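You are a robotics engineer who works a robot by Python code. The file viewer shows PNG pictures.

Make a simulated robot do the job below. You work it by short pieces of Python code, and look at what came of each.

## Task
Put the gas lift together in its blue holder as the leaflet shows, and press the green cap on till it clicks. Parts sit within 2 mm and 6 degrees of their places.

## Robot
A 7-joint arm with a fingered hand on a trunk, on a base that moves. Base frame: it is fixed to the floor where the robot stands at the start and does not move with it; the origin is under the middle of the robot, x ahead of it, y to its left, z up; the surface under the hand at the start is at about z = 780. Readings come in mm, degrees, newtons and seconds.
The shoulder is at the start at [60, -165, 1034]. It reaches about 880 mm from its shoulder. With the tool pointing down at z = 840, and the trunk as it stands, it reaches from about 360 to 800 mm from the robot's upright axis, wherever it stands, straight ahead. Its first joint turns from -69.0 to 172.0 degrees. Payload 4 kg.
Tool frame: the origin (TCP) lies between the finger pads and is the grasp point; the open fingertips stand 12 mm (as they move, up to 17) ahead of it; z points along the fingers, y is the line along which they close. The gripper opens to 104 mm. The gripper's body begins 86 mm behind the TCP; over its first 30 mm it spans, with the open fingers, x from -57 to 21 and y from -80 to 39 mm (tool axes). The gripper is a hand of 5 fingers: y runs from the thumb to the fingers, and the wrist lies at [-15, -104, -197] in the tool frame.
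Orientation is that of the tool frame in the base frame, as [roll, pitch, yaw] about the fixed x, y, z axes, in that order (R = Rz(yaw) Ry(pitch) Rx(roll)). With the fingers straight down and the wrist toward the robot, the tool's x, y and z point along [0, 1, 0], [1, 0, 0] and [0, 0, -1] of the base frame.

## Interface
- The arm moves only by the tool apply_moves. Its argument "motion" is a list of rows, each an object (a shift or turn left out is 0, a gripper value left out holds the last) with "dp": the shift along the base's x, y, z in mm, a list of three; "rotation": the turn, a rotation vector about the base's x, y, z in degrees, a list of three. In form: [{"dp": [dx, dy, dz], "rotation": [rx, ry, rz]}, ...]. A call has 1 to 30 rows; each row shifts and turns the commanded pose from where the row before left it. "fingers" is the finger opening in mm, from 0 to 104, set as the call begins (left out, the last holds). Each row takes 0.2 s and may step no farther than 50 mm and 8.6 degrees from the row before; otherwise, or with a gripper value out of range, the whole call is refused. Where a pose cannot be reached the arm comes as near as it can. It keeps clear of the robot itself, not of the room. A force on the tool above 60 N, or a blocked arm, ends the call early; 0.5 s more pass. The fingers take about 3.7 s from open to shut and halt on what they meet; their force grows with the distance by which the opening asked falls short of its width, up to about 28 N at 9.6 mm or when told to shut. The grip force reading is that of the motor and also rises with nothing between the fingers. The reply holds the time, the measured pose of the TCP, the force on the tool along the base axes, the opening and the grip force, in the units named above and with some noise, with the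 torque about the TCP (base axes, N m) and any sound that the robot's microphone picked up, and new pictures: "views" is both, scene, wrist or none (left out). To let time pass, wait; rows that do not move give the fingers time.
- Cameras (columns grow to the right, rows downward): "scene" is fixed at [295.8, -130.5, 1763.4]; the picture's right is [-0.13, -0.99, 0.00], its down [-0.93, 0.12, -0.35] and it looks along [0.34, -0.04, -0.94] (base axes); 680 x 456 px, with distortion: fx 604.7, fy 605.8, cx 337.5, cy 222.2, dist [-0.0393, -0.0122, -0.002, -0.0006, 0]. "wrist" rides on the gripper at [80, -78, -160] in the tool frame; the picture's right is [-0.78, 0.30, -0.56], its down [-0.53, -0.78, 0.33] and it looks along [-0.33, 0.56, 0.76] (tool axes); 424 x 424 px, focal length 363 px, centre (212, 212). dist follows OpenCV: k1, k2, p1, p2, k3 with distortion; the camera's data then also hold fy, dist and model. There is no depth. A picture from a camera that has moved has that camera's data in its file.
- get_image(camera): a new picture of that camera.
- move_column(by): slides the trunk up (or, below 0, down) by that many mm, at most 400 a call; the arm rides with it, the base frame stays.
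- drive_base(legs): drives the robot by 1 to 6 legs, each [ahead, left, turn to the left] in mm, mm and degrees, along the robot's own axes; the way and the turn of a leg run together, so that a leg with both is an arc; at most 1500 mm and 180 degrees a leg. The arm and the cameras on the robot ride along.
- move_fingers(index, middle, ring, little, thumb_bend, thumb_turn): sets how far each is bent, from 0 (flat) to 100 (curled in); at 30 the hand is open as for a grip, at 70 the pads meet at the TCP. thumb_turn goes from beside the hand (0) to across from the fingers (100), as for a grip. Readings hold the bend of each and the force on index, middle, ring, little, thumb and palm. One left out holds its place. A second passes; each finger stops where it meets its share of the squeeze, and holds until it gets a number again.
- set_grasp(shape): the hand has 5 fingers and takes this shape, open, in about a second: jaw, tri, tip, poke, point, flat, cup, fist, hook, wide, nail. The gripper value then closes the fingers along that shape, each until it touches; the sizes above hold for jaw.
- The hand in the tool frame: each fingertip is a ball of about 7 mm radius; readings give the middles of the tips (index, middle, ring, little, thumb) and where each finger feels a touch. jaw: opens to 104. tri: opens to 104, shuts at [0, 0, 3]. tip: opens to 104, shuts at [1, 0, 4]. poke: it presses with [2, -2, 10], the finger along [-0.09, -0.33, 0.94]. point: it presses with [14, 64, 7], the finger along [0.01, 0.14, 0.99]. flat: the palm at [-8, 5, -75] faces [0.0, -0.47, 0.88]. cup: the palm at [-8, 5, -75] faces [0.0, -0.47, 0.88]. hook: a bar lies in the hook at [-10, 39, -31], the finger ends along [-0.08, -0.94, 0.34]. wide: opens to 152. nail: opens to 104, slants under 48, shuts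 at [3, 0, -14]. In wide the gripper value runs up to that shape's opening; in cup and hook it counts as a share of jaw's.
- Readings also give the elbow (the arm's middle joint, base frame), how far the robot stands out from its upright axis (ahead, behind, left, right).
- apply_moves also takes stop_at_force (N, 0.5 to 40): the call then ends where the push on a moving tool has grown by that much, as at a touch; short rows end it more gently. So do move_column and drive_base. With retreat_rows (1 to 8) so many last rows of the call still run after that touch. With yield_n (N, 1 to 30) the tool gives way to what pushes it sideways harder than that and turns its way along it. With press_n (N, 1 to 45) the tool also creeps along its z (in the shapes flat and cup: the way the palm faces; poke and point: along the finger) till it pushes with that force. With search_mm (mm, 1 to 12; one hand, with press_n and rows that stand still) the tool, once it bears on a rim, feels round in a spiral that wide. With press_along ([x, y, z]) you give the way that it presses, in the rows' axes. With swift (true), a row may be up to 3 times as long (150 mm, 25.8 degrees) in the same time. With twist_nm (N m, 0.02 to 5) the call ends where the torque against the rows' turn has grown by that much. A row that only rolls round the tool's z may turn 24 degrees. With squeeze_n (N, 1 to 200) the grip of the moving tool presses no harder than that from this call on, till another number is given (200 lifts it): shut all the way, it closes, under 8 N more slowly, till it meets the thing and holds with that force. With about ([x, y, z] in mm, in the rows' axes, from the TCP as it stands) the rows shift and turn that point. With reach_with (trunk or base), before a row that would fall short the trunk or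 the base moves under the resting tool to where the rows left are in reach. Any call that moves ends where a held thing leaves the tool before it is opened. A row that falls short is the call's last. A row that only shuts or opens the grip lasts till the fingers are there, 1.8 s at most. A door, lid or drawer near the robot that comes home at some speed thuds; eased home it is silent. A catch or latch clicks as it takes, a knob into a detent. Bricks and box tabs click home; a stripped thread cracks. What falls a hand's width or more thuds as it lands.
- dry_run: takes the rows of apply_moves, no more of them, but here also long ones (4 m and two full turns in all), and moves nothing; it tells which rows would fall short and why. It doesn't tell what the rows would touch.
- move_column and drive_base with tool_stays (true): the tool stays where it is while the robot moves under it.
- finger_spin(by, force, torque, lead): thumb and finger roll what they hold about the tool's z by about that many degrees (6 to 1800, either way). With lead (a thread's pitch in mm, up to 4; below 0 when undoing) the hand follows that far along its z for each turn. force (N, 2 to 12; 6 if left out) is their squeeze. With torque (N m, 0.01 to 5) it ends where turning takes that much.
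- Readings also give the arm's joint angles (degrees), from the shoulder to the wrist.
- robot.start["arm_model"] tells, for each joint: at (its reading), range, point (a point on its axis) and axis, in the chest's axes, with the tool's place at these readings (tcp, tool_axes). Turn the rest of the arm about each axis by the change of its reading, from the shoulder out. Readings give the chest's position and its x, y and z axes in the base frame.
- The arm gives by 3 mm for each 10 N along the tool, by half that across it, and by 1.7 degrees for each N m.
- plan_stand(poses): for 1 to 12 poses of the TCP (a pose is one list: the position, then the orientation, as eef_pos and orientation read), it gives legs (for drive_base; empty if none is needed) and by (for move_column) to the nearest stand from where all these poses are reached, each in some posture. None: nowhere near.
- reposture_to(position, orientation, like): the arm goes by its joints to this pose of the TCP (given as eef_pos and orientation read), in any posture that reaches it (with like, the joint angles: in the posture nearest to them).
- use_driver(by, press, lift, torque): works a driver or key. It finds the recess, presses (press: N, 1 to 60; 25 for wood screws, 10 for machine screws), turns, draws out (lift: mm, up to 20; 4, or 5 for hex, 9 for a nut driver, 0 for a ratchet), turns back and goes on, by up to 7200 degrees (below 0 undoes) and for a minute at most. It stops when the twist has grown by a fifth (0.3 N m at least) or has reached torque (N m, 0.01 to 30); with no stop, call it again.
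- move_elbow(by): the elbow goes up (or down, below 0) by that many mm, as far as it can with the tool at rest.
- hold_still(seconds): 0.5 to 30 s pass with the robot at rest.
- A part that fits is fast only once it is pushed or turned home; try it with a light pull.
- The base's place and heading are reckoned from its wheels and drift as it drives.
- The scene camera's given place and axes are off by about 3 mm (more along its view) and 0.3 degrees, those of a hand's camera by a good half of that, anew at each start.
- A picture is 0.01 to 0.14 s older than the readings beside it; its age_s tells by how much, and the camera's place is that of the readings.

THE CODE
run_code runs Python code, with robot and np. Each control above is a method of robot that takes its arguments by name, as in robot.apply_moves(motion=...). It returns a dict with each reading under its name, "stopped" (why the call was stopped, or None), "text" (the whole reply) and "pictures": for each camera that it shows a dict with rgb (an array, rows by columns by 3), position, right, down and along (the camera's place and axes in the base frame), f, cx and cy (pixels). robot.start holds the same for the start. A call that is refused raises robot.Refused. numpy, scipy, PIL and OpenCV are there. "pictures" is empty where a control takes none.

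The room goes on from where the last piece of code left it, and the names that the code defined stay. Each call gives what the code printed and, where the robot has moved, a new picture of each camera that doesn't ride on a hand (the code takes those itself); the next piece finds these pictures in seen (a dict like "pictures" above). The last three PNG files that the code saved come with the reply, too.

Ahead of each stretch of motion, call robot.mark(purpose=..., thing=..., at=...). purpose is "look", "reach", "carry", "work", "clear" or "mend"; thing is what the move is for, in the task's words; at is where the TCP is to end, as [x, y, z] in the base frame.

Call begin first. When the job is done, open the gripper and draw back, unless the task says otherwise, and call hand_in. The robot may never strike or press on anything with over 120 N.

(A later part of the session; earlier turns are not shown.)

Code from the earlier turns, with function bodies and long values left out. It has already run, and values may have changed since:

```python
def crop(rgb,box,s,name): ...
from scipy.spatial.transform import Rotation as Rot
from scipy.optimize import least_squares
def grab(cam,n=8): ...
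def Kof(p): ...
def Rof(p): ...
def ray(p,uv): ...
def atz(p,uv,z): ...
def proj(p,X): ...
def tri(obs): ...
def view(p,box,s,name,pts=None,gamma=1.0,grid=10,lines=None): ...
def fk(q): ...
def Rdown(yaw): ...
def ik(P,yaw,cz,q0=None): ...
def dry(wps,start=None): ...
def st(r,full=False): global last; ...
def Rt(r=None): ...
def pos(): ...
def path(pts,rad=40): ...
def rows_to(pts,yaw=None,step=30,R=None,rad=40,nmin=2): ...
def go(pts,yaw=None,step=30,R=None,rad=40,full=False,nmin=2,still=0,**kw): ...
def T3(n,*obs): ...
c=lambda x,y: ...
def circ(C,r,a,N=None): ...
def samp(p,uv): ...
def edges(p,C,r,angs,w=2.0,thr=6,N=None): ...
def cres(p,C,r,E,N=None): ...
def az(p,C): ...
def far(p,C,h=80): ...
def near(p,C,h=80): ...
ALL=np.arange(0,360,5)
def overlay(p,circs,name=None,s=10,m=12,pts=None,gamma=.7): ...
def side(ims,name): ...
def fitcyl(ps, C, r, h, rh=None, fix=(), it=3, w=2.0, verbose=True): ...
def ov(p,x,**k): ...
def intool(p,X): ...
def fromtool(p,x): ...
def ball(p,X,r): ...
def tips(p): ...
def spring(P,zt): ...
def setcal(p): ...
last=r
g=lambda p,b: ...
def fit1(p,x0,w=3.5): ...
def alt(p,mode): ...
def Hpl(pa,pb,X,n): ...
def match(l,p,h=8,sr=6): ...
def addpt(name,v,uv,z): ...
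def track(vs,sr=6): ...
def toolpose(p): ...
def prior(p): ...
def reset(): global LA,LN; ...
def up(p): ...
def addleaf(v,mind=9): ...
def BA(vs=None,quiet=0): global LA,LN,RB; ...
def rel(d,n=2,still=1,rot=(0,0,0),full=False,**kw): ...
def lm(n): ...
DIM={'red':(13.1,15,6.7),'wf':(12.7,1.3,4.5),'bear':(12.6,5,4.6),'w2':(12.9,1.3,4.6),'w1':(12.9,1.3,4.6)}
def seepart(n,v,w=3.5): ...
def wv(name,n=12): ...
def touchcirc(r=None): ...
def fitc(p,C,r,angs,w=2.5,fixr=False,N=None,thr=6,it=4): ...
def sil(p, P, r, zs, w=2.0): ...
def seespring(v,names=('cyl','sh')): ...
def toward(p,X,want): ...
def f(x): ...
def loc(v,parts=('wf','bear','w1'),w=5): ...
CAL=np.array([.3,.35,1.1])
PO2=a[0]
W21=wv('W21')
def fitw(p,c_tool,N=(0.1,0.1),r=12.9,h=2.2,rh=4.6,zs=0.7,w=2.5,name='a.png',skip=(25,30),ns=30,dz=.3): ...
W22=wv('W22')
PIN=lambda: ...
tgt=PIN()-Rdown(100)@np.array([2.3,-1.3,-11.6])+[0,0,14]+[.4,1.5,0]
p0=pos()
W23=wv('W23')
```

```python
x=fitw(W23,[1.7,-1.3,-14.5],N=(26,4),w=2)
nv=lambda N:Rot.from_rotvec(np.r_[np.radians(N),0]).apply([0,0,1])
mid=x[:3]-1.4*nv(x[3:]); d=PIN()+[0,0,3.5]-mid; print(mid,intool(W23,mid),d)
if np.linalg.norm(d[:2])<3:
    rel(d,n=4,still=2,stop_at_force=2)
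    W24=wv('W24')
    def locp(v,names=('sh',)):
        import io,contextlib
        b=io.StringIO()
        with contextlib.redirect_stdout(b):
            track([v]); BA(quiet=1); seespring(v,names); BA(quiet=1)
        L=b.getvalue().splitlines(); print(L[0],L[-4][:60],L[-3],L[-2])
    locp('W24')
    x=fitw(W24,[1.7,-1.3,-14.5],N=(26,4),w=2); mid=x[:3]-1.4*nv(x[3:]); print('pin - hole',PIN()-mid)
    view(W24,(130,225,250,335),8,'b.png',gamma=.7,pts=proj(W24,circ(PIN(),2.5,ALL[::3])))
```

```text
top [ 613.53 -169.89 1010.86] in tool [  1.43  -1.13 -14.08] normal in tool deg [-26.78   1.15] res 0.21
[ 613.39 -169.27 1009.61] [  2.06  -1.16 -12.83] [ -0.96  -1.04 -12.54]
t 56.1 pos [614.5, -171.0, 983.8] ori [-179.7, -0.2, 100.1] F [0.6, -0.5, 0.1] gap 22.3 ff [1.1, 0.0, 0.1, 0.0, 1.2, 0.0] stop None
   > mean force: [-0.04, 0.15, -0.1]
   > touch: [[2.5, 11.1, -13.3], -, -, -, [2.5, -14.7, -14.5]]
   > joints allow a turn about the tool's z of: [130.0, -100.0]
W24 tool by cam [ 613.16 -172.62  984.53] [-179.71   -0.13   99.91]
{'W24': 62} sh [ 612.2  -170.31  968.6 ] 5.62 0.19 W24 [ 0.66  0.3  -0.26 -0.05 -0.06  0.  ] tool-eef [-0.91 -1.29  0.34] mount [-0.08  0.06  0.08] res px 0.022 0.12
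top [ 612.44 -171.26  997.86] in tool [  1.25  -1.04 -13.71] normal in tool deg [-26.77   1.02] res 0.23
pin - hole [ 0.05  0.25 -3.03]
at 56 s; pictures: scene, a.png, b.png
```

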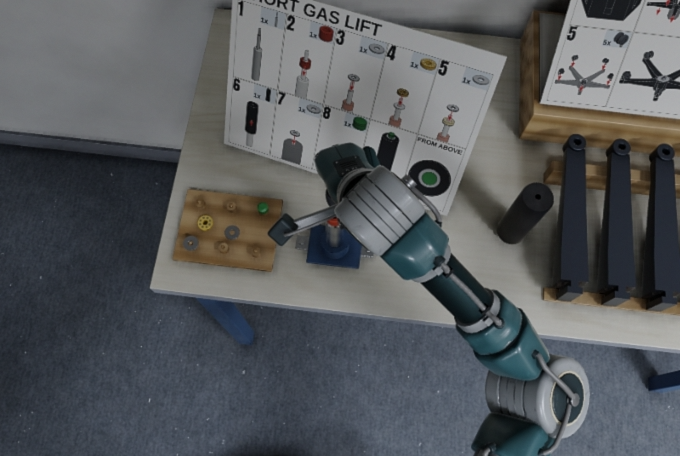

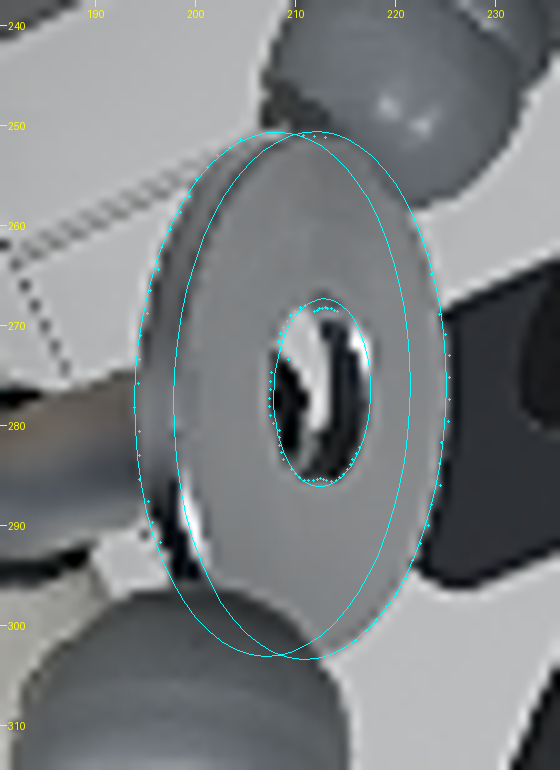

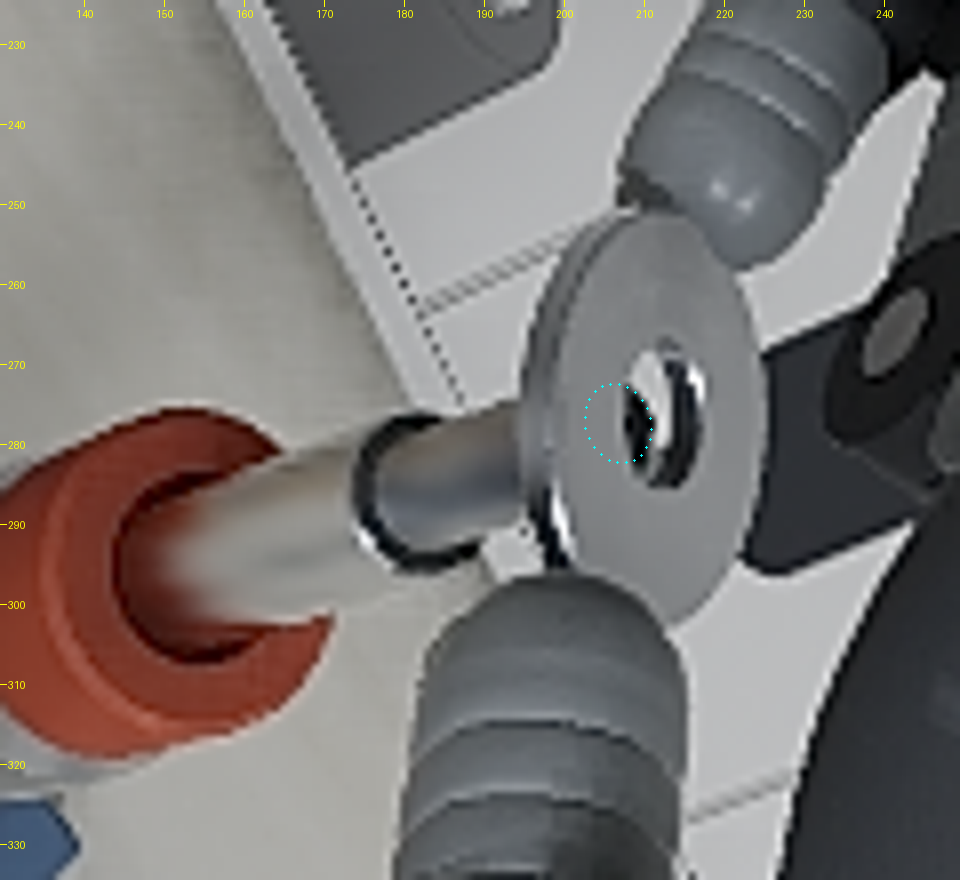

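```python
st(robot.apply_moves(motion=[{'dp':[0,0.2,-1.5]},{'dp':[0,0,-2]},{'dp':[0,0,-2]},{'dp':[0,0,-2.5]},{'dp':[0,0,-3]}],stop_at_force=2))
W25=wv('W25')
view(W25,(130,225,250,335),8,'b.png',gamma=.7)
```

```text
t 57.5 pos [613.2, -171.1, 973.6] ori [-179.7, -0.2, 100.1] F [-0.4, -0.4, 0.7] gap 22.3 ff [1.1, 0.0, 0.0, 0.1, 1.3, 0.0] stop None
   > touch: [[2.7, 11.5, -13.8], -, -, -, [2.0, -13.8, -15.7]]
   > joints allow a turn about the tool's z of: [140.0, -110.0]
W25 tool by cam [ 614.51 -171.51  973.09] [-179.66   -0.18   99.85]
at 57 s; pictures: scene, b.png
```

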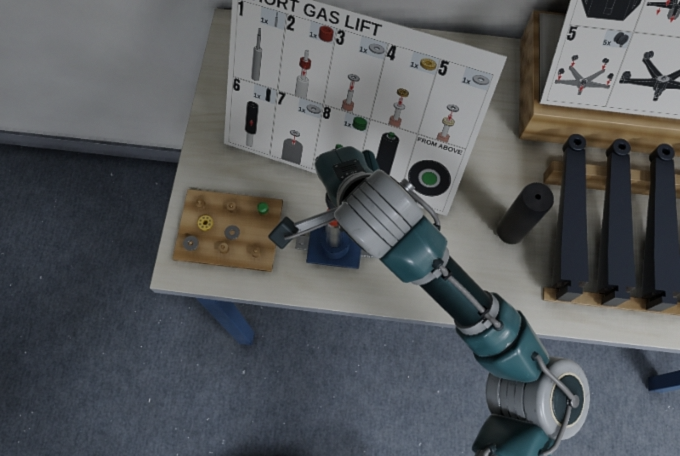

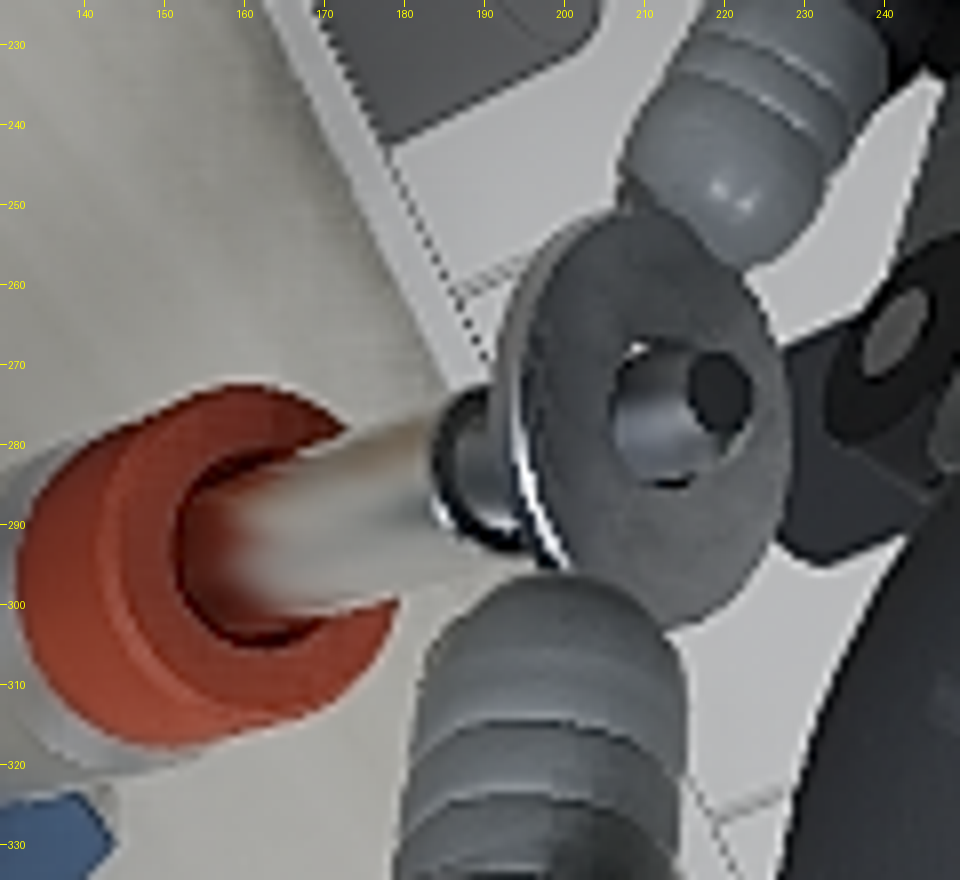

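```python
st(robot.apply_moves(motion=[{'dp':[0,0,-4]}]*3+[{'dp':[0,0,-2]},{'dp':[0,0,-1]}],stop_at_force=2))
robot.mark(purpose='clear',thing='first washer',at=[614,-171,1005])
st(robot.apply_moves(motion=[{'dp':[0,0,0]}],fingers=37))
W26=wv('W26')
view(W26,(130,225,270,335),8,'b.png',gamma=.7)
def forearm(r=None):
    r=r or last; w=np.array(r['eef_pos'])+Rt(r)@[-15,-104,-197]; e=np.array(r['elbow']); 
    S=w+np.linspace(0,1,50)[:,None]*(e-w); Z=np.c_[np.full(30,612.4),np.full(30,-170.3),np.linspace(790,994,30)]
    print('wrist',w,'elbow',e,'axis distance',np.linalg.norm(S[:,None]-Z[None],axis=2).min().round(0))
q,e,m=ik((680,45,780),146,1034,q0=last['joint angles']); forearm({'eef_pos':[680,45,780],'orientation':[180,0,146],'elbow':fk(q)[2]+[2,-4,1034]})
```

```text
t 58.7 pos [613.1, -171.2, 958.4] ori [-179.7, -0.2, 100.1] F [0.8, 0.1, -0.1] gap 22.3 ff [1.0, 0.1, 0.0, 0.1, 0.9, 0.0] stop None
   > touch: [[1.7, 11.0, -15.1], -, -, -, [2.1, -13.7, -15.0]]
   > joints allow a turn about the tool's z of: [140.0, -110.0]
t 59.9 pos [613.2, -171.2, 958.4] ori [-179.7, -0.2, 100.1] F [-0.8, -0.6, -0.2] gap 36.5 ff [0.0, 0.0, 0.1, 0.0, 0.0, 0.0] stop None
   > mean force: [0.13, 0.1, 0.04]
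   > joints allow a turn about the tool's z of: [140.0, -110.0]
W26 tool by cam [ 613.54 -171.99  958.37] [-179.79   -0.18   99.81]
wrist [634.28 -49.61 977.  ] elbow [ 380.8  -244.77  952.28] axis distance 82.0
at 60 s; pictures: scene, b.png
```

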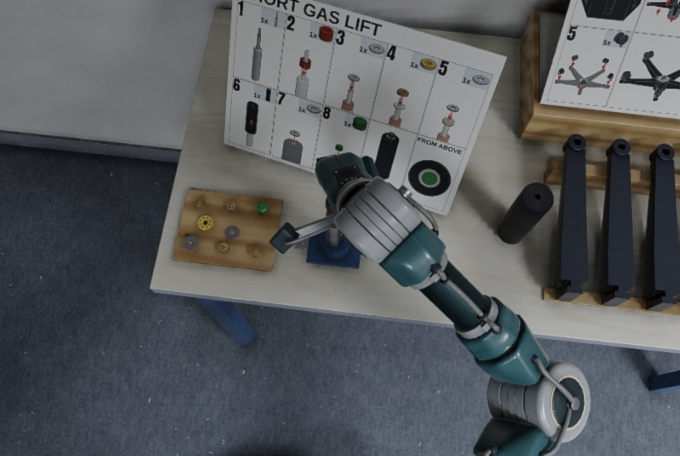

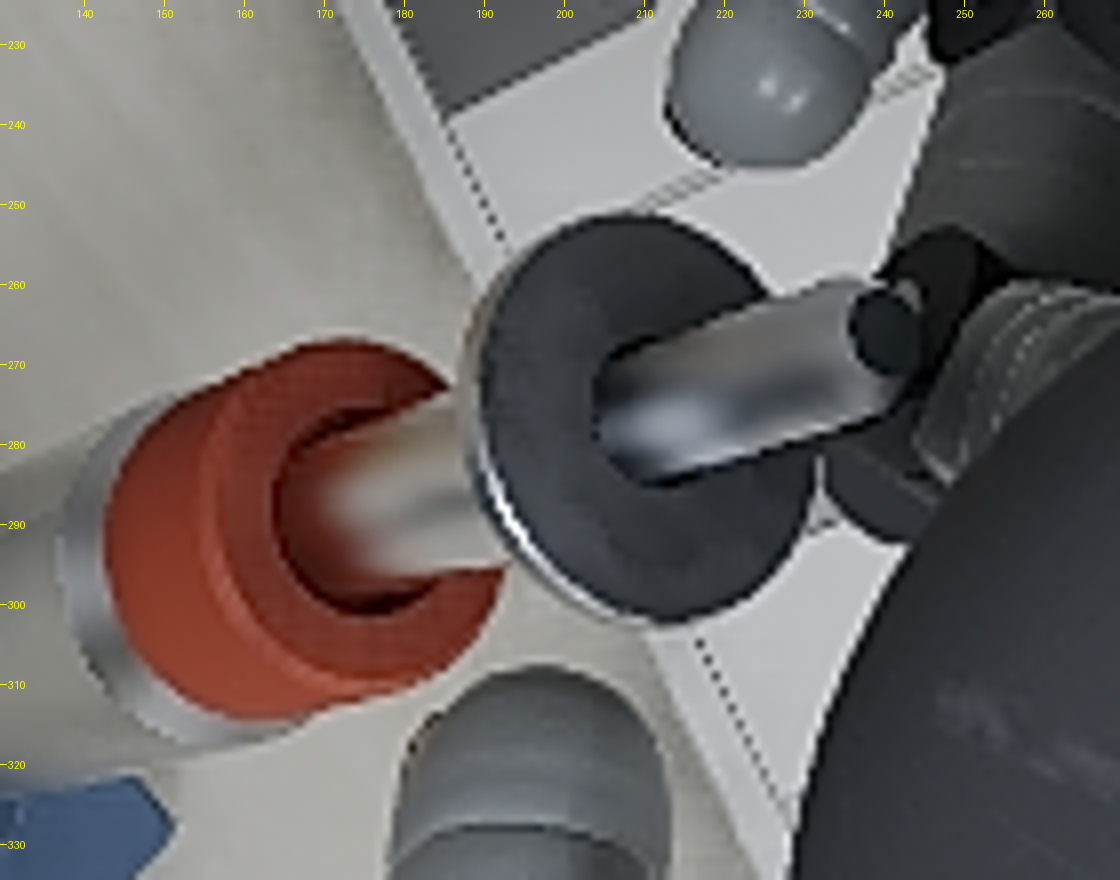

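```python
locp('W26',names=())
xw1=fitw(W26,[2.2,-1.3,-13],N=(0.1,.1),w=2,name='c.png')
robot.mark(purpose='reach',thing='bearing',at=[681,46,780])
p0=pos()
go([p0+[0,0,70],[655,-30,990],[681,46,860],[681,46.2,812]],yaw=146,step=32,rad=35,still=1)
forearm()
W27=wv('W27'); loc('W27'); print(intool(W27,lm('bear')['X'])-CAL, last['fingertips'])
view(W27,(0,0,424,424),2.4,'a.png',gamma=.7,grid=20,pts=np.vstack([tips(W27)]+[proj(W27,circ(lm(n)['X'],DIM[n][0],ALL)) for n in ['w1','wf','bear']]))
S2=grab('scene',8); view(S2,(220,160,420,330),5,'b.png',gamma=.7)
```

```text
{'W26': 51} {'p1': [657.6, -134.9, 779.8], 'p2': [589.9, -118.2, 778.8], W26 [-0.19  0.31 -0.24 -0.08 -0.08 -0.1 ] tool-eef [-0.21 -0.51 -0.45] mount [-0.09  0.04  0.07] res px 0.021 0.12
top [ 612.25 -170.29  970.53] in tool [  1.56  -0.56 -12.57] normal in tool deg [0.54 0.53] res 0.2
t 63.9 pos [680.3, 47.8, 813.7] ori [179.7, -0.1, 146.2] F [0.6, -0.1, 1.1] gap 36.5 ff [0.0, 0.1, 0.0, 0.1, 0.1, 0.1] stop None
   > joints allow a turn about the tool's z of: [130.0, -40.0]
wrist [ 634.62  -48.01 1010.13] elbow [ 381.8 -227.8  938.4] axis distance 87.0
W27 tool by cam [682.25  46.39 812.54] [179.78   0.03 146.17]
{'W27': 0} W27 [-0.59 -0.23 -0.4  -0.   -0.03 -0.01] tool-eef [ 1.25 -1.57 -1.63] mount [-0.07  0.04  0.08] res px 0.021 0.12
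[ 2.29 -2.36 18.77] [[0.6, 26.3, -13.3], [-8.2, -4.4, -47.1], [-24.4, -7.3, -55.3], [-35.6, -8.0, -62.2], [1.1, -26.7, -14.7]]
at 64 s; pictures: scene, c.png, a.png, b.png
```

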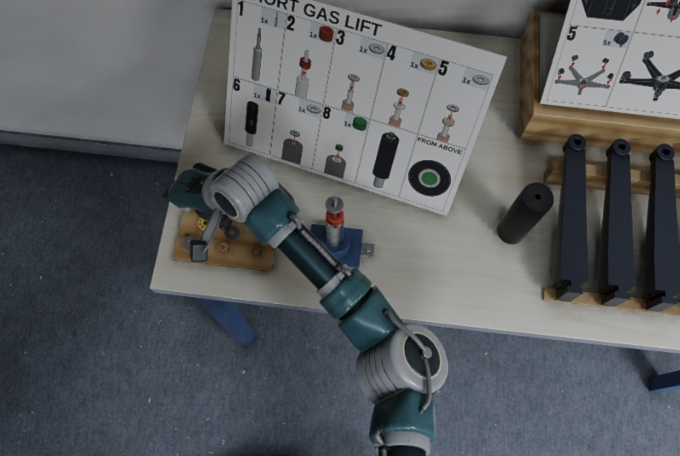

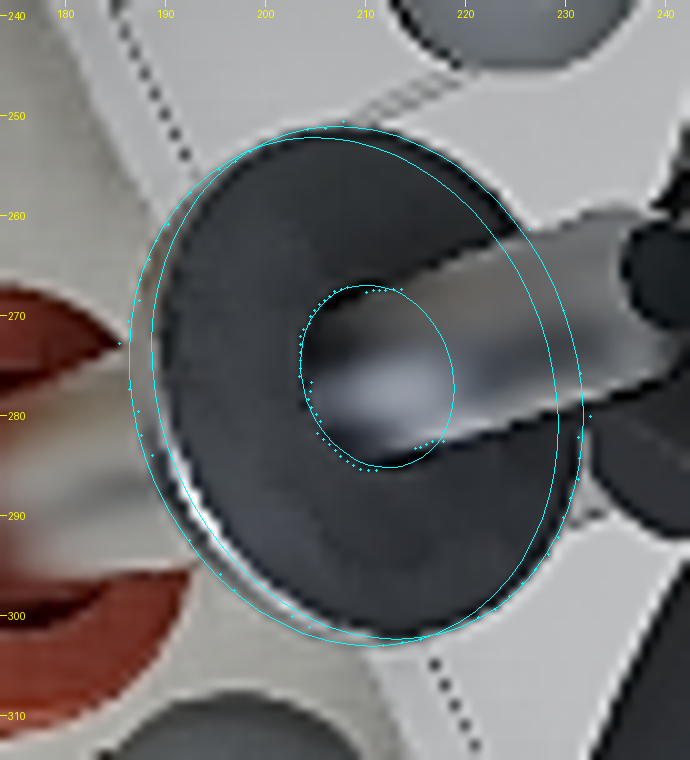

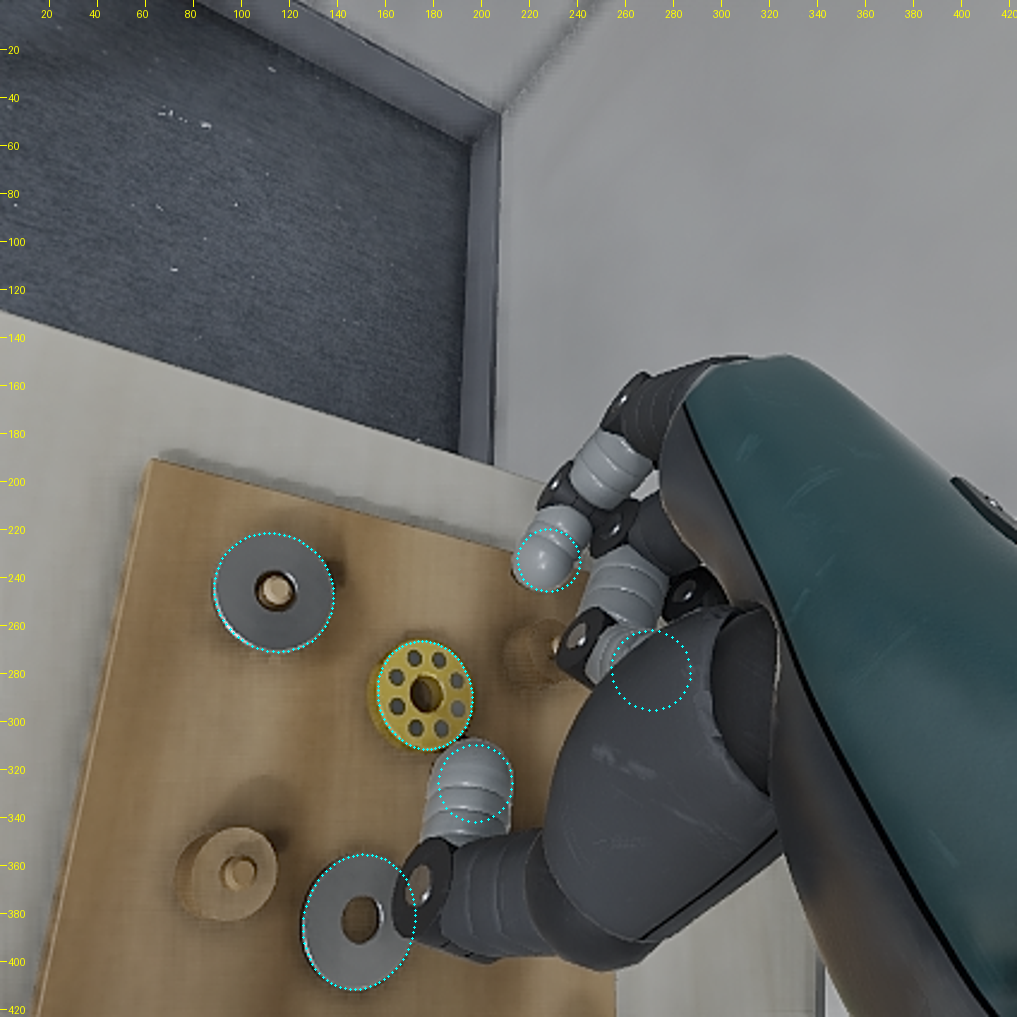

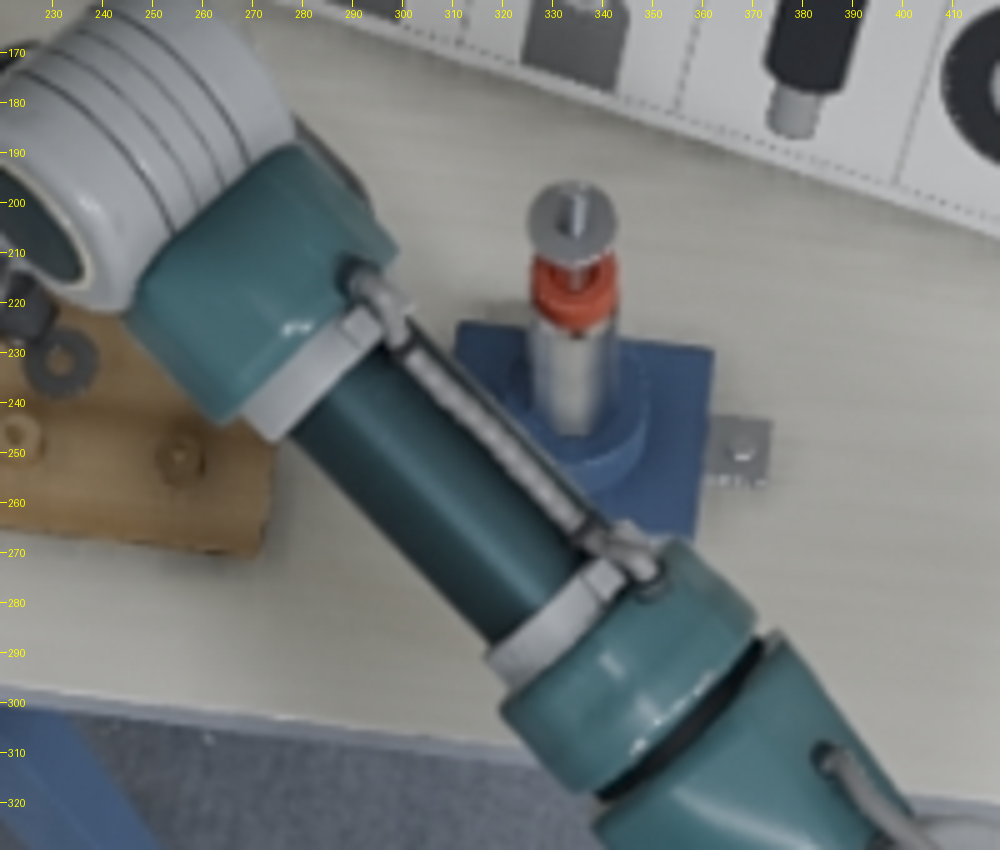

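```python
d=toward(W27,lm('bear')['X'],np.array([1.8,-.9,-8.5])+CAL); print(d)
rows=[{'dp':[d[0]*a,d[1]*a,d[2]*b]} for a,b in [(.4,.2),(.4,.3),(.2,.3),(0,.2)]]+[{'dp':[0,0,-1.5]}]*5
st(robot.apply_moves(motion=rows,stop_at_force=2),True)
W28=wv('W28'); loc('W28'); print(intool(W28,lm('bear')['X'])-CAL)
view(W28,(150,200,280,370),6,'a.png',gamma=.7,pts=tips(W28))
```

```text
[ -1.17  -0.85 -27.27]
time: 66.5
eef_pos: [679.7, 45.8, 781.2]
orientation: [179.7, -0.1, 146.2]
force: [0.5, 0.3, 0.7]
moment: [0.02, 0.0, 0.02]
finger_gap: 37.0
finger_force: 0.1
shape: nail
bend: [66.0, 93.0, 95.0, 96.0, 45.0, 100.0]
finger forces: [0.3, 0.0, 0.1, 0.1, 0.0, 0.0]
fingertips: [[0.6, 26.3, -13.3], [-8.2, -4.4, -47.1], [-24.4, -7.3, -55.3], [-35.6, -8.0, -62.2], [1.1, -26.7, -14.7]]
joint angles: [67.9, 13.7, -56.0, 62.3, 68.7, -67.5, -19.1]
elbow: [375.2, -228.6, 918.3]
joints allow a turn about the tool's z of: [130.0, -40.0]
trunk travel left (down, up): [-530.0, 380.0]
robot x, y, heading: [2.2, -0.6, 0.1]
stands out: [745.0, 240.0, 240.0, 312.0]
chest position: [2.6, -2.1, 1034.9]
chest axes: [[1.0, 0.0001, -0.0034], [-0.0001, 1.0, 0.0015], [0.0034, -0.0015, 1.0]]
stopped in row 9: the force on the tool changed by as much as was asked; the commanded pose now lies on the row's line, as far along as the tool got
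W28 tool by cam [681.    44.95 781.62] [179.73  -0.03 146.1 ]
{'W28': 0} W28 [ 0.01 -0.27 -0.57  0.01  0.01 -0.02] tool-eef [ 1.36 -1.09 -0.12] mount [-0.07  0.04  0.08] res px 0.021 0.12
[  2.77  -0.7  -12.28]
at 67 s; pictures: scene, a.png
```

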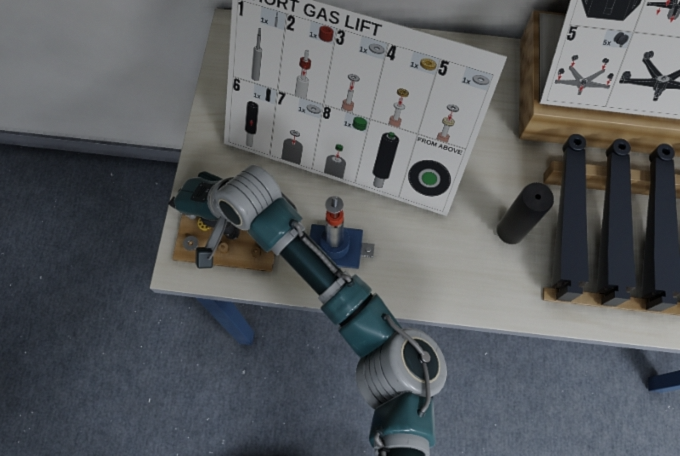

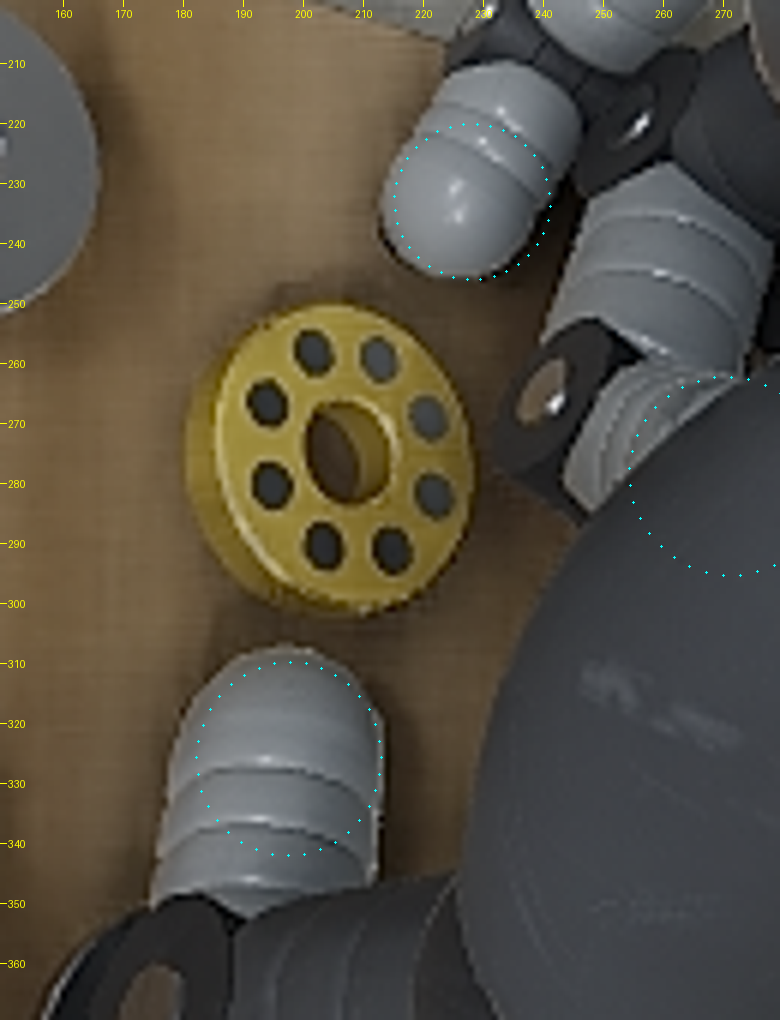

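```python
dx=Rt()@np.array([.6,0,0])
st(robot.apply_moves(motion=[{'dp':[float(dx[0]),float(dx[1]),0]},{'dp':[0,0,0]},{'dp':[0,0,0]}],press_n=3))
st(robot.apply_moves(motion=[{'dp':[0,0,0]}],fingers=0,squeeze_n=5,press_n=3),True)
W29=wv('W29')
view(W29,(150,200,280,370),6,'a.png',gamma=.7)
```

```text
t 67.4 pos [679.1, 48.1, 781.6] ori [179.6, -0.1, 146.2] F [1.1, 0.4, 3.7] gap 37.2 ff [2.7, 0.1, 0.0, 0.1, 1.6, 0.0] stop None
   > mean force: [0.47, -0.09, 3.17]
   > touch: [[5.2, 21.4, -7.2], -, -, -, [0.6, -35.2, -8.9]]
   > joints allow a turn about the tool's z of: [130.0, -40.0]
time: 69.0
eef_pos: [678.7, 47.6, 781.8]
orientation: [179.6, -0.1, 146.2]
force: [0.2, -1.2, 3.6]
moment: [0.01, 0.03, -0.04]
finger_gap: 20.9
finger_force: 5.0
shape: nail
bend: [72.0, 97.0, 99.0, 99.0, 50.0, 100.0]
finger forces: [6.9, 0.0, 0.1, 0.0, 6.2, 0.0]
fingertips: [[2.7, 17.3, -14.3], [-9.5, -4.2, -52.6], [-23.5, -7.4, -61.6], [-35.6, -7.2, -65.7], [3.6, -19.5, -15.5]]
touch: [[3.0, 12.3, -10.9], -, -, -, [1.1, -13.9, -10.0]]
joint angles: [67.8, 13.7, -56.0, 62.5, 68.5, -67.4, -19.0]
elbow: [374.9, -230.5, 917.6]
joints allow a turn about the tool's z of: [130.0, -40.0]
trunk travel left (down, up): [-530.0, 380.0]
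robot x, y, heading: [2.2, -0.6, 0.1]
stands out: [744.0, 240.0, 240.0, 312.0]
chest position: [2.3, -1.6, 1034.9]
chest axes: [[1.0, -0.0002, -0.003], [0.0002, 1.0, 0.0016], [0.003, -0.0016, 1.0]]
W29 tool by cam [680.19  44.54 781.13] [179.76  -0.06 146.1 ]
at 69 s; pictures: scene, a.png
```

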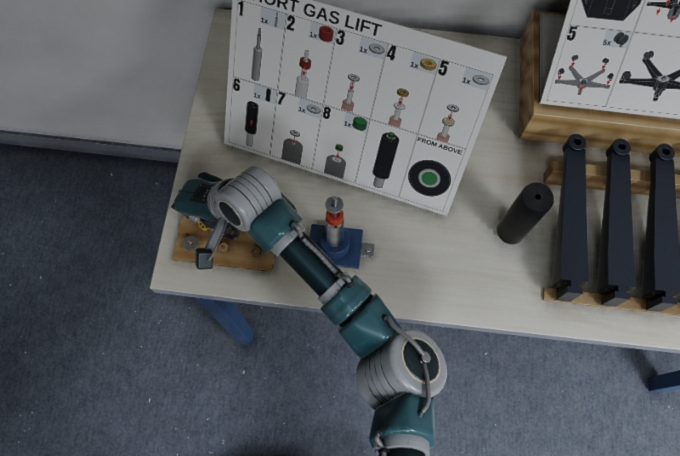

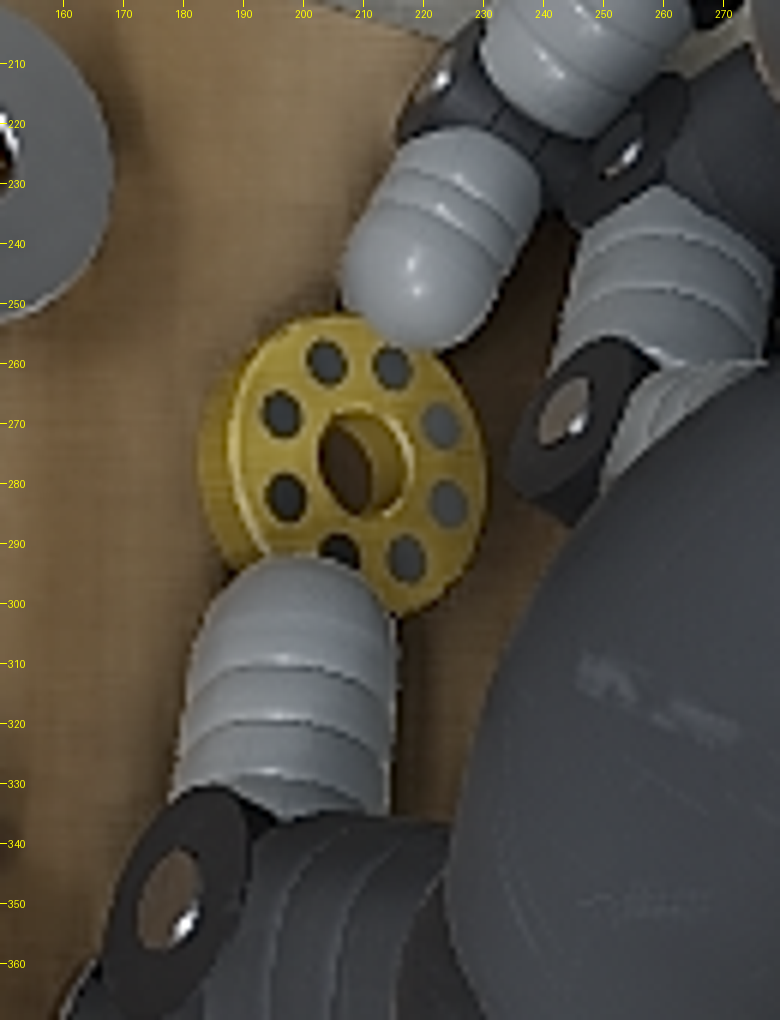

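```python
robot.mark(purpose='carry',thing='bearing',at=[614,-171,965])
loc('W29',parts=('w1',)) if False else None
xb=fitw(W29,[1.5,-.9,-11.2],r=12.9,h=5.2,w=2,name='c.png',zs=.5)
st(robot.apply_moves(motion=[{'dp':[0,0,8]}]*4),True)
W30=wv('W30')
xb=fitw(W30,[1.5,-.9,-11.2],r=12.9,h=5.2,w=3,name='b.png')
view(W30,(150,200,280,370),6,'a.png',gamma=.7)
```

```text
top [679.15  44.94 791.75] in tool [  1.09  -0.2  -10.62] normal in tool deg [ 0.3  -0.16] res 0.2
time: 70.3
eef_pos: [679.6, 46.8, 811.3]
orientation: [179.7, -0.1, 146.2]
force: [0.1, -0.2, 0.0]
moment: [-0.01, 0.0, 0.02]
finger_gap: 20.0
finger_force: 5.0
shape: nail
bend: [72.0, 100.0, 100.0, 100.0, 50.0, 100.0]
finger forces: [4.8, 0.1, 0.0, 0.0, 4.7, 0.1]
fingertips: [[3.1, 17.0, -12.6], [-9.3, -2.5, -56.9], [-25.5, -4.7, -64.7], [-36.8, -5.2, -68.7], [3.6, -19.5, -15.5]]
touch: [[1.6, 12.2, -10.6], -, -, -, [1.8, -14.1, -9.8]]
joint angles: [70.2, 13.7, -55.1, 63.3, 69.1, -70.3, -17.7]
elbow: [379.4, -230.9, 931.1]
joints allow a turn about the tool's z of: [130.0, -40.0]
trunk travel left (down, up): [-530.0, 380.0]
robot x, y, heading: [2.2, -0.6, 0.1]
stands out: [744.0, 240.0, 240.0, 313.0]
chest position: [3.7, -1.1, 1035.3]
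chest axes: [[1.0, 0.0, -0.0035], [0.0, 1.0, 0.0015], [0.0035, -0.0015, 1.0]]
W30 tool by cam [681.67  44.4  810.84] [179.86  -0.04 146.17]
top [680.85  44.79 820.75] in tool [ 0.92 -0.1  -9.91] normal in tool deg [-0.05 -0.02] res 0.19
at 70 s; pictures: scene, c.png, b.png, a.png
```

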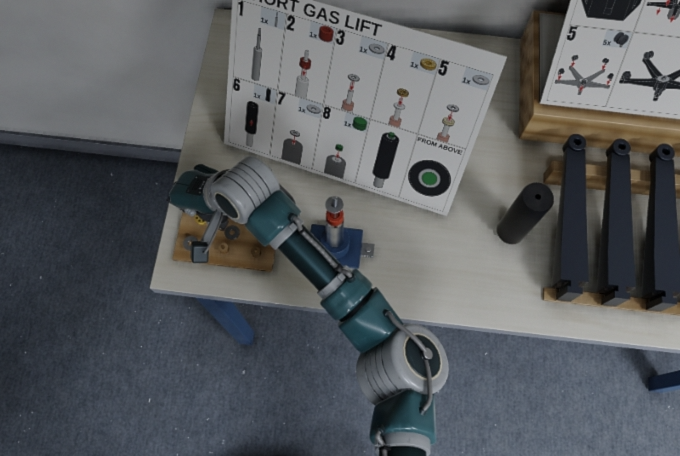

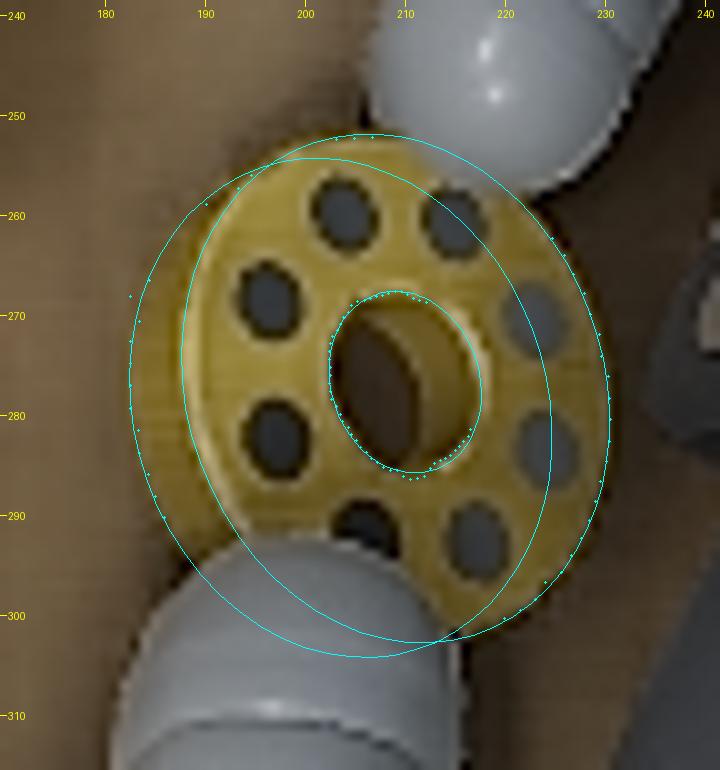

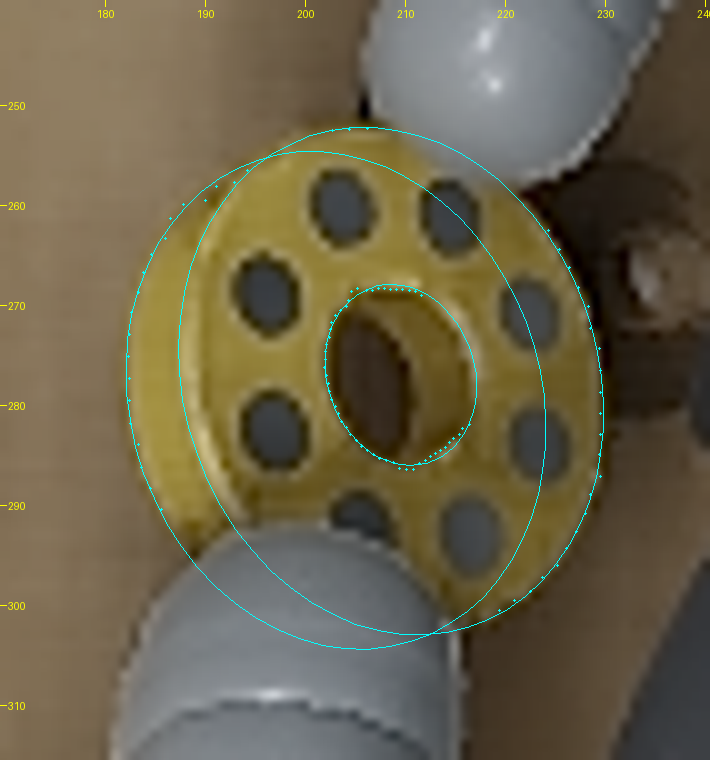

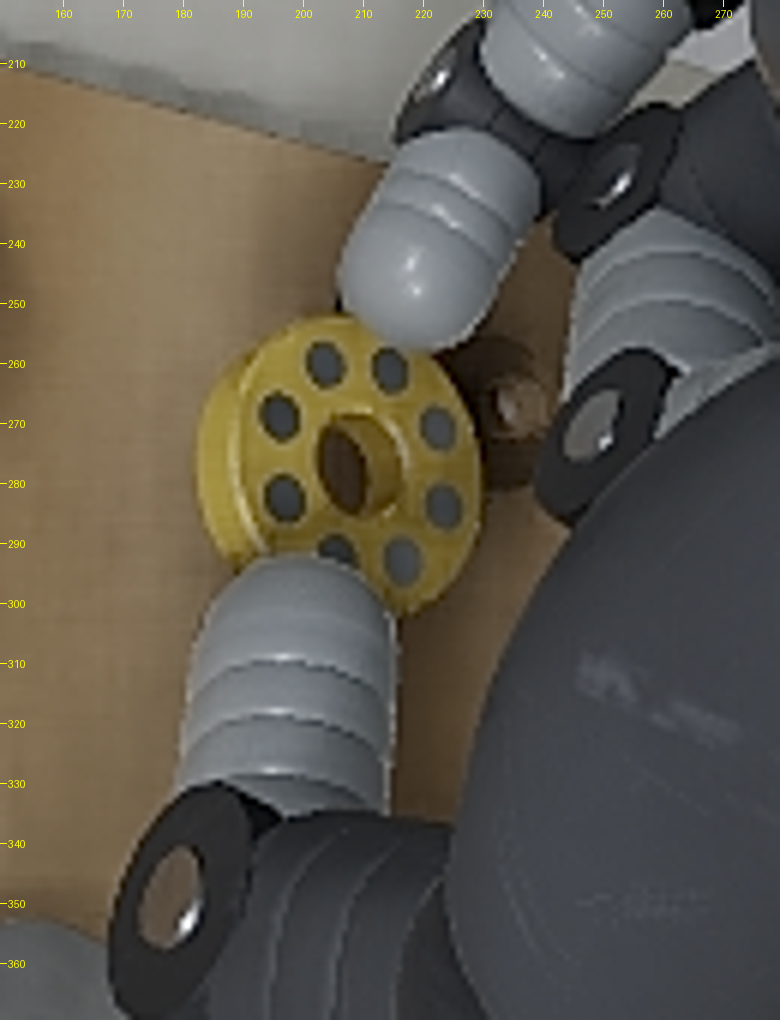

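```python
lm('bear')['gone']=True
tgt=PIN()-Rdown(100)@np.array([1.55,-.5,-4.6])+[0,0,7]+[0,1.2,0]; print(tgt)
p0=pos()
go([p0+[0,0,70],[650,-40,1015],[tgt[0],tgt[1],1030],tgt],yaw=100,step=30,rad=35,still=2)
W31=wv('W31')
def locp(v):
    import io,contextlib
    b=io.StringIO()
    with contextlib.redirect_stdout(b):
        track([v]); BA(quiet=1)
    L=b.getvalue().splitlines(); print(L[0],L[-3],L[-2],'pin',PIN())
locp('W31')
x=fitw(W31,[1.3,-.45,-10.6],r=12.9,h=5.2,w=2,zs=.15); print('pin-hole',PIN()-(x[:3]-6*nv(x[3:])))
view(W31,(110,225,250,335),8,'b.png',gamma=.7,pts=np.vstack([proj(W31,circ(PIN(),2.5,ALL[::3])),proj(W31,circ(xw1[:3]-[0,0,.3],12.9,ALL))]))
```

```text
[ 613.18 -170.62  995.97]
t 74.2 pos [613.3, -172.7, 997.0] ori [-179.9, 0.1, 100.2] F [0.1, -0.1, -0.6] gap 20.0 ff [4.6, 0.0, 0.0, 0.0, 4.6, 0.0] stop None
   > mean force: [-0.13, 0.07, -0.33]
   > touch: [[2.7, 11.6, -11.0], -, -, -, [1.4, -13.0, -10.3]]
   > joints allow a turn about the tool's z of: [130.0, -100.0]
W31 tool by cam [ 613.69 -173.45  995.51] [180.     0.36 100.08]
{'W31': 66} W31 [-0.38  0.26  0.22 -0.04 -0.05  0.07] tool-eef [-0.21 -0.39 -1.43] mount [-0.07  0.02  0.08] res px 0.021 0.12 pin [ 612.45 -170.39  993.54]
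top [ 612.51 -171.93 1006.17] in tool [  1.19  -0.38 -10.61] normal in tool deg [-1.21 -0.27] res 0.2
pin-hole [-0.06  1.44 -6.64]
at 74 s; pictures: scene, a.png, b.png
```

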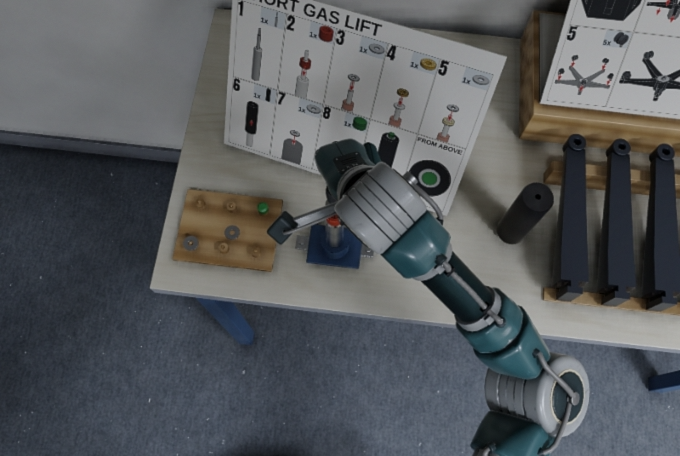

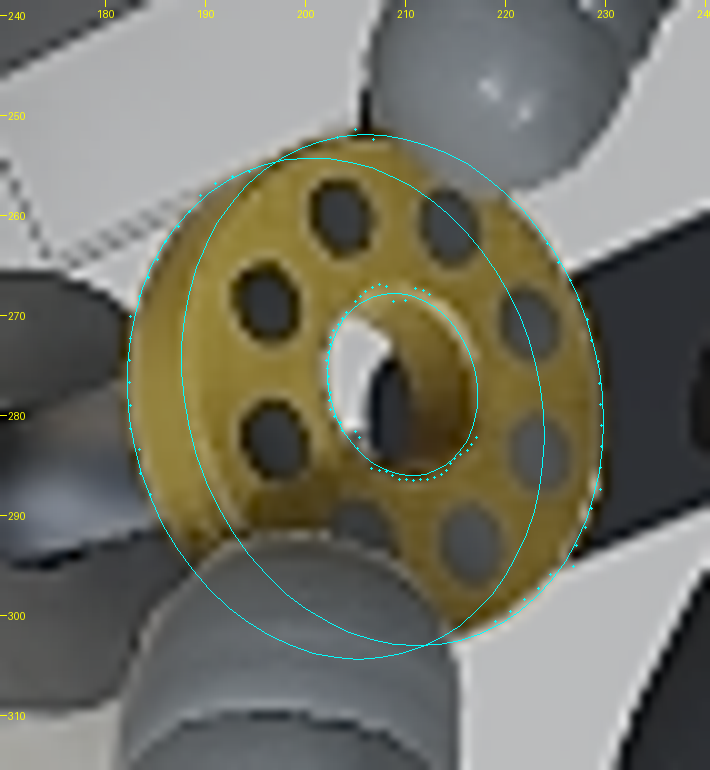

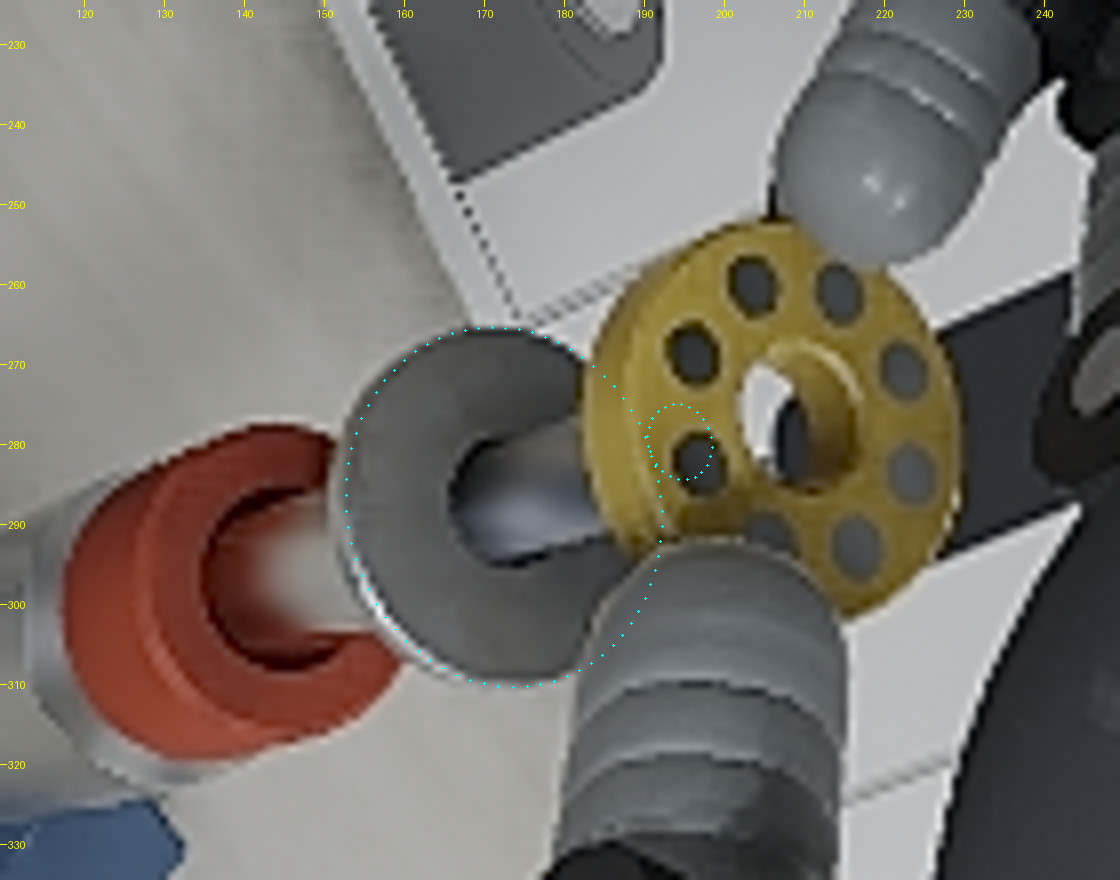

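```python
rel([.05,1.2,-5],n=2,still=1,stop_at_force=2)
W32=wv('W32'); locp('W32')
x=fitw(W32,[1.3,-.45,-10.7],r=12.9,h=5.2,w=2,zs=.15); e=PIN()-(x[:3]-6*nv(x[3:])); print('pin-hole',e)
if np.linalg.norm(e[:2])<1.3:
    st(robot.apply_moves(motion=[{'dp':[e[0]*.8,e[1]*.8,-1]}]+[{'dp':[0,0,-2]}]*3+[{'dp':[0,0,-3]}]*4+[{'dp':[0,0,-1.5]}]*4,stop_at_force=2))
    W33=wv('W33'); locp('W33'); x=fitw(W33,[1.3,-.45,-10.7],r=12.9,h=5.2,w=2,zs=.5)
    view(W33,(130,225,270,335),8,'b.png',gamma=.7)
```

```text
t 75.0 pos [613.3, -169.7, 992.0] ori [-179.9, 0.1, 100.2] F [0.5, -0.3, 1.0] gap 20.0 ff [4.8, 0.1, 0.0, 0.0, 4.6, 0.0] stop None
   > touch: [[2.0, 11.8, -11.0], -, -, -, [1.0, -13.1, -9.7]]
   > joints allow a turn about the tool's z of: [130.0, -100.0]
W32 tool by cam [ 613.4  -171.13  990.66] [179.97   0.29 100.21]
{'W32': 63} W32 [-0.36 -0.69  0.18 -0.06 -0.01  0.05] tool-eef [-0.45 -2.24 -1.22] mount [-0.07  0.03  0.06] res px 0.021 0.12 pin [ 612.48 -170.33  993.57]
top [ 612.2  -170.8  1001.48] in tool [  1.18  -0.44 -10.71] normal in tool deg [-1.22  0.81] res 0.22
pin-hole [ 0.38  0.39 -1.92]
t 78.3 pos [612.1, -169.1, 966.9] ori [-179.8, 0.1, 100.2] F [-1.1, -0.2, -0.2] gap 20.0 ff [5.0, 0.0, 0.0, 0.0, 5.1, 0.1] stop stopped in row 12: the force on the tool changed by as much as was asked; the commanded pose now lies on the row's line, as far along as the tool got
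   > touch: [[1.8, 11.7, -10.8], -, -, -, [1.5, -13.5, -10.2]]
   > joints allow a turn about the tool's z of: [140.0, -110.0]
   > stopped in row 12: the force on the tool changed by as much as was asked; the commanded pose now lies on the row's line, as far along as the tool got
W33 tool by cam [ 613.16 -170.29  967.01] [-179.95    0.26  100.23]
{'W33': 53} W33 [ 0.02 -0.06  0.03 -0.06  0.04  0.07] tool-eef [ 0.99 -1.46  0.16] mount [-0.07  0.04  0.06] res px 0.021 0.12 pin [ 612.49 -170.33  993.6 ]
top [ 612.33 -169.44  977.78] in tool [  1.18  -0.56 -10.73] normal in tool deg [-1.89 -1.59] res 0.19
at 78 s; pictures: scene, a.png, b.png
```

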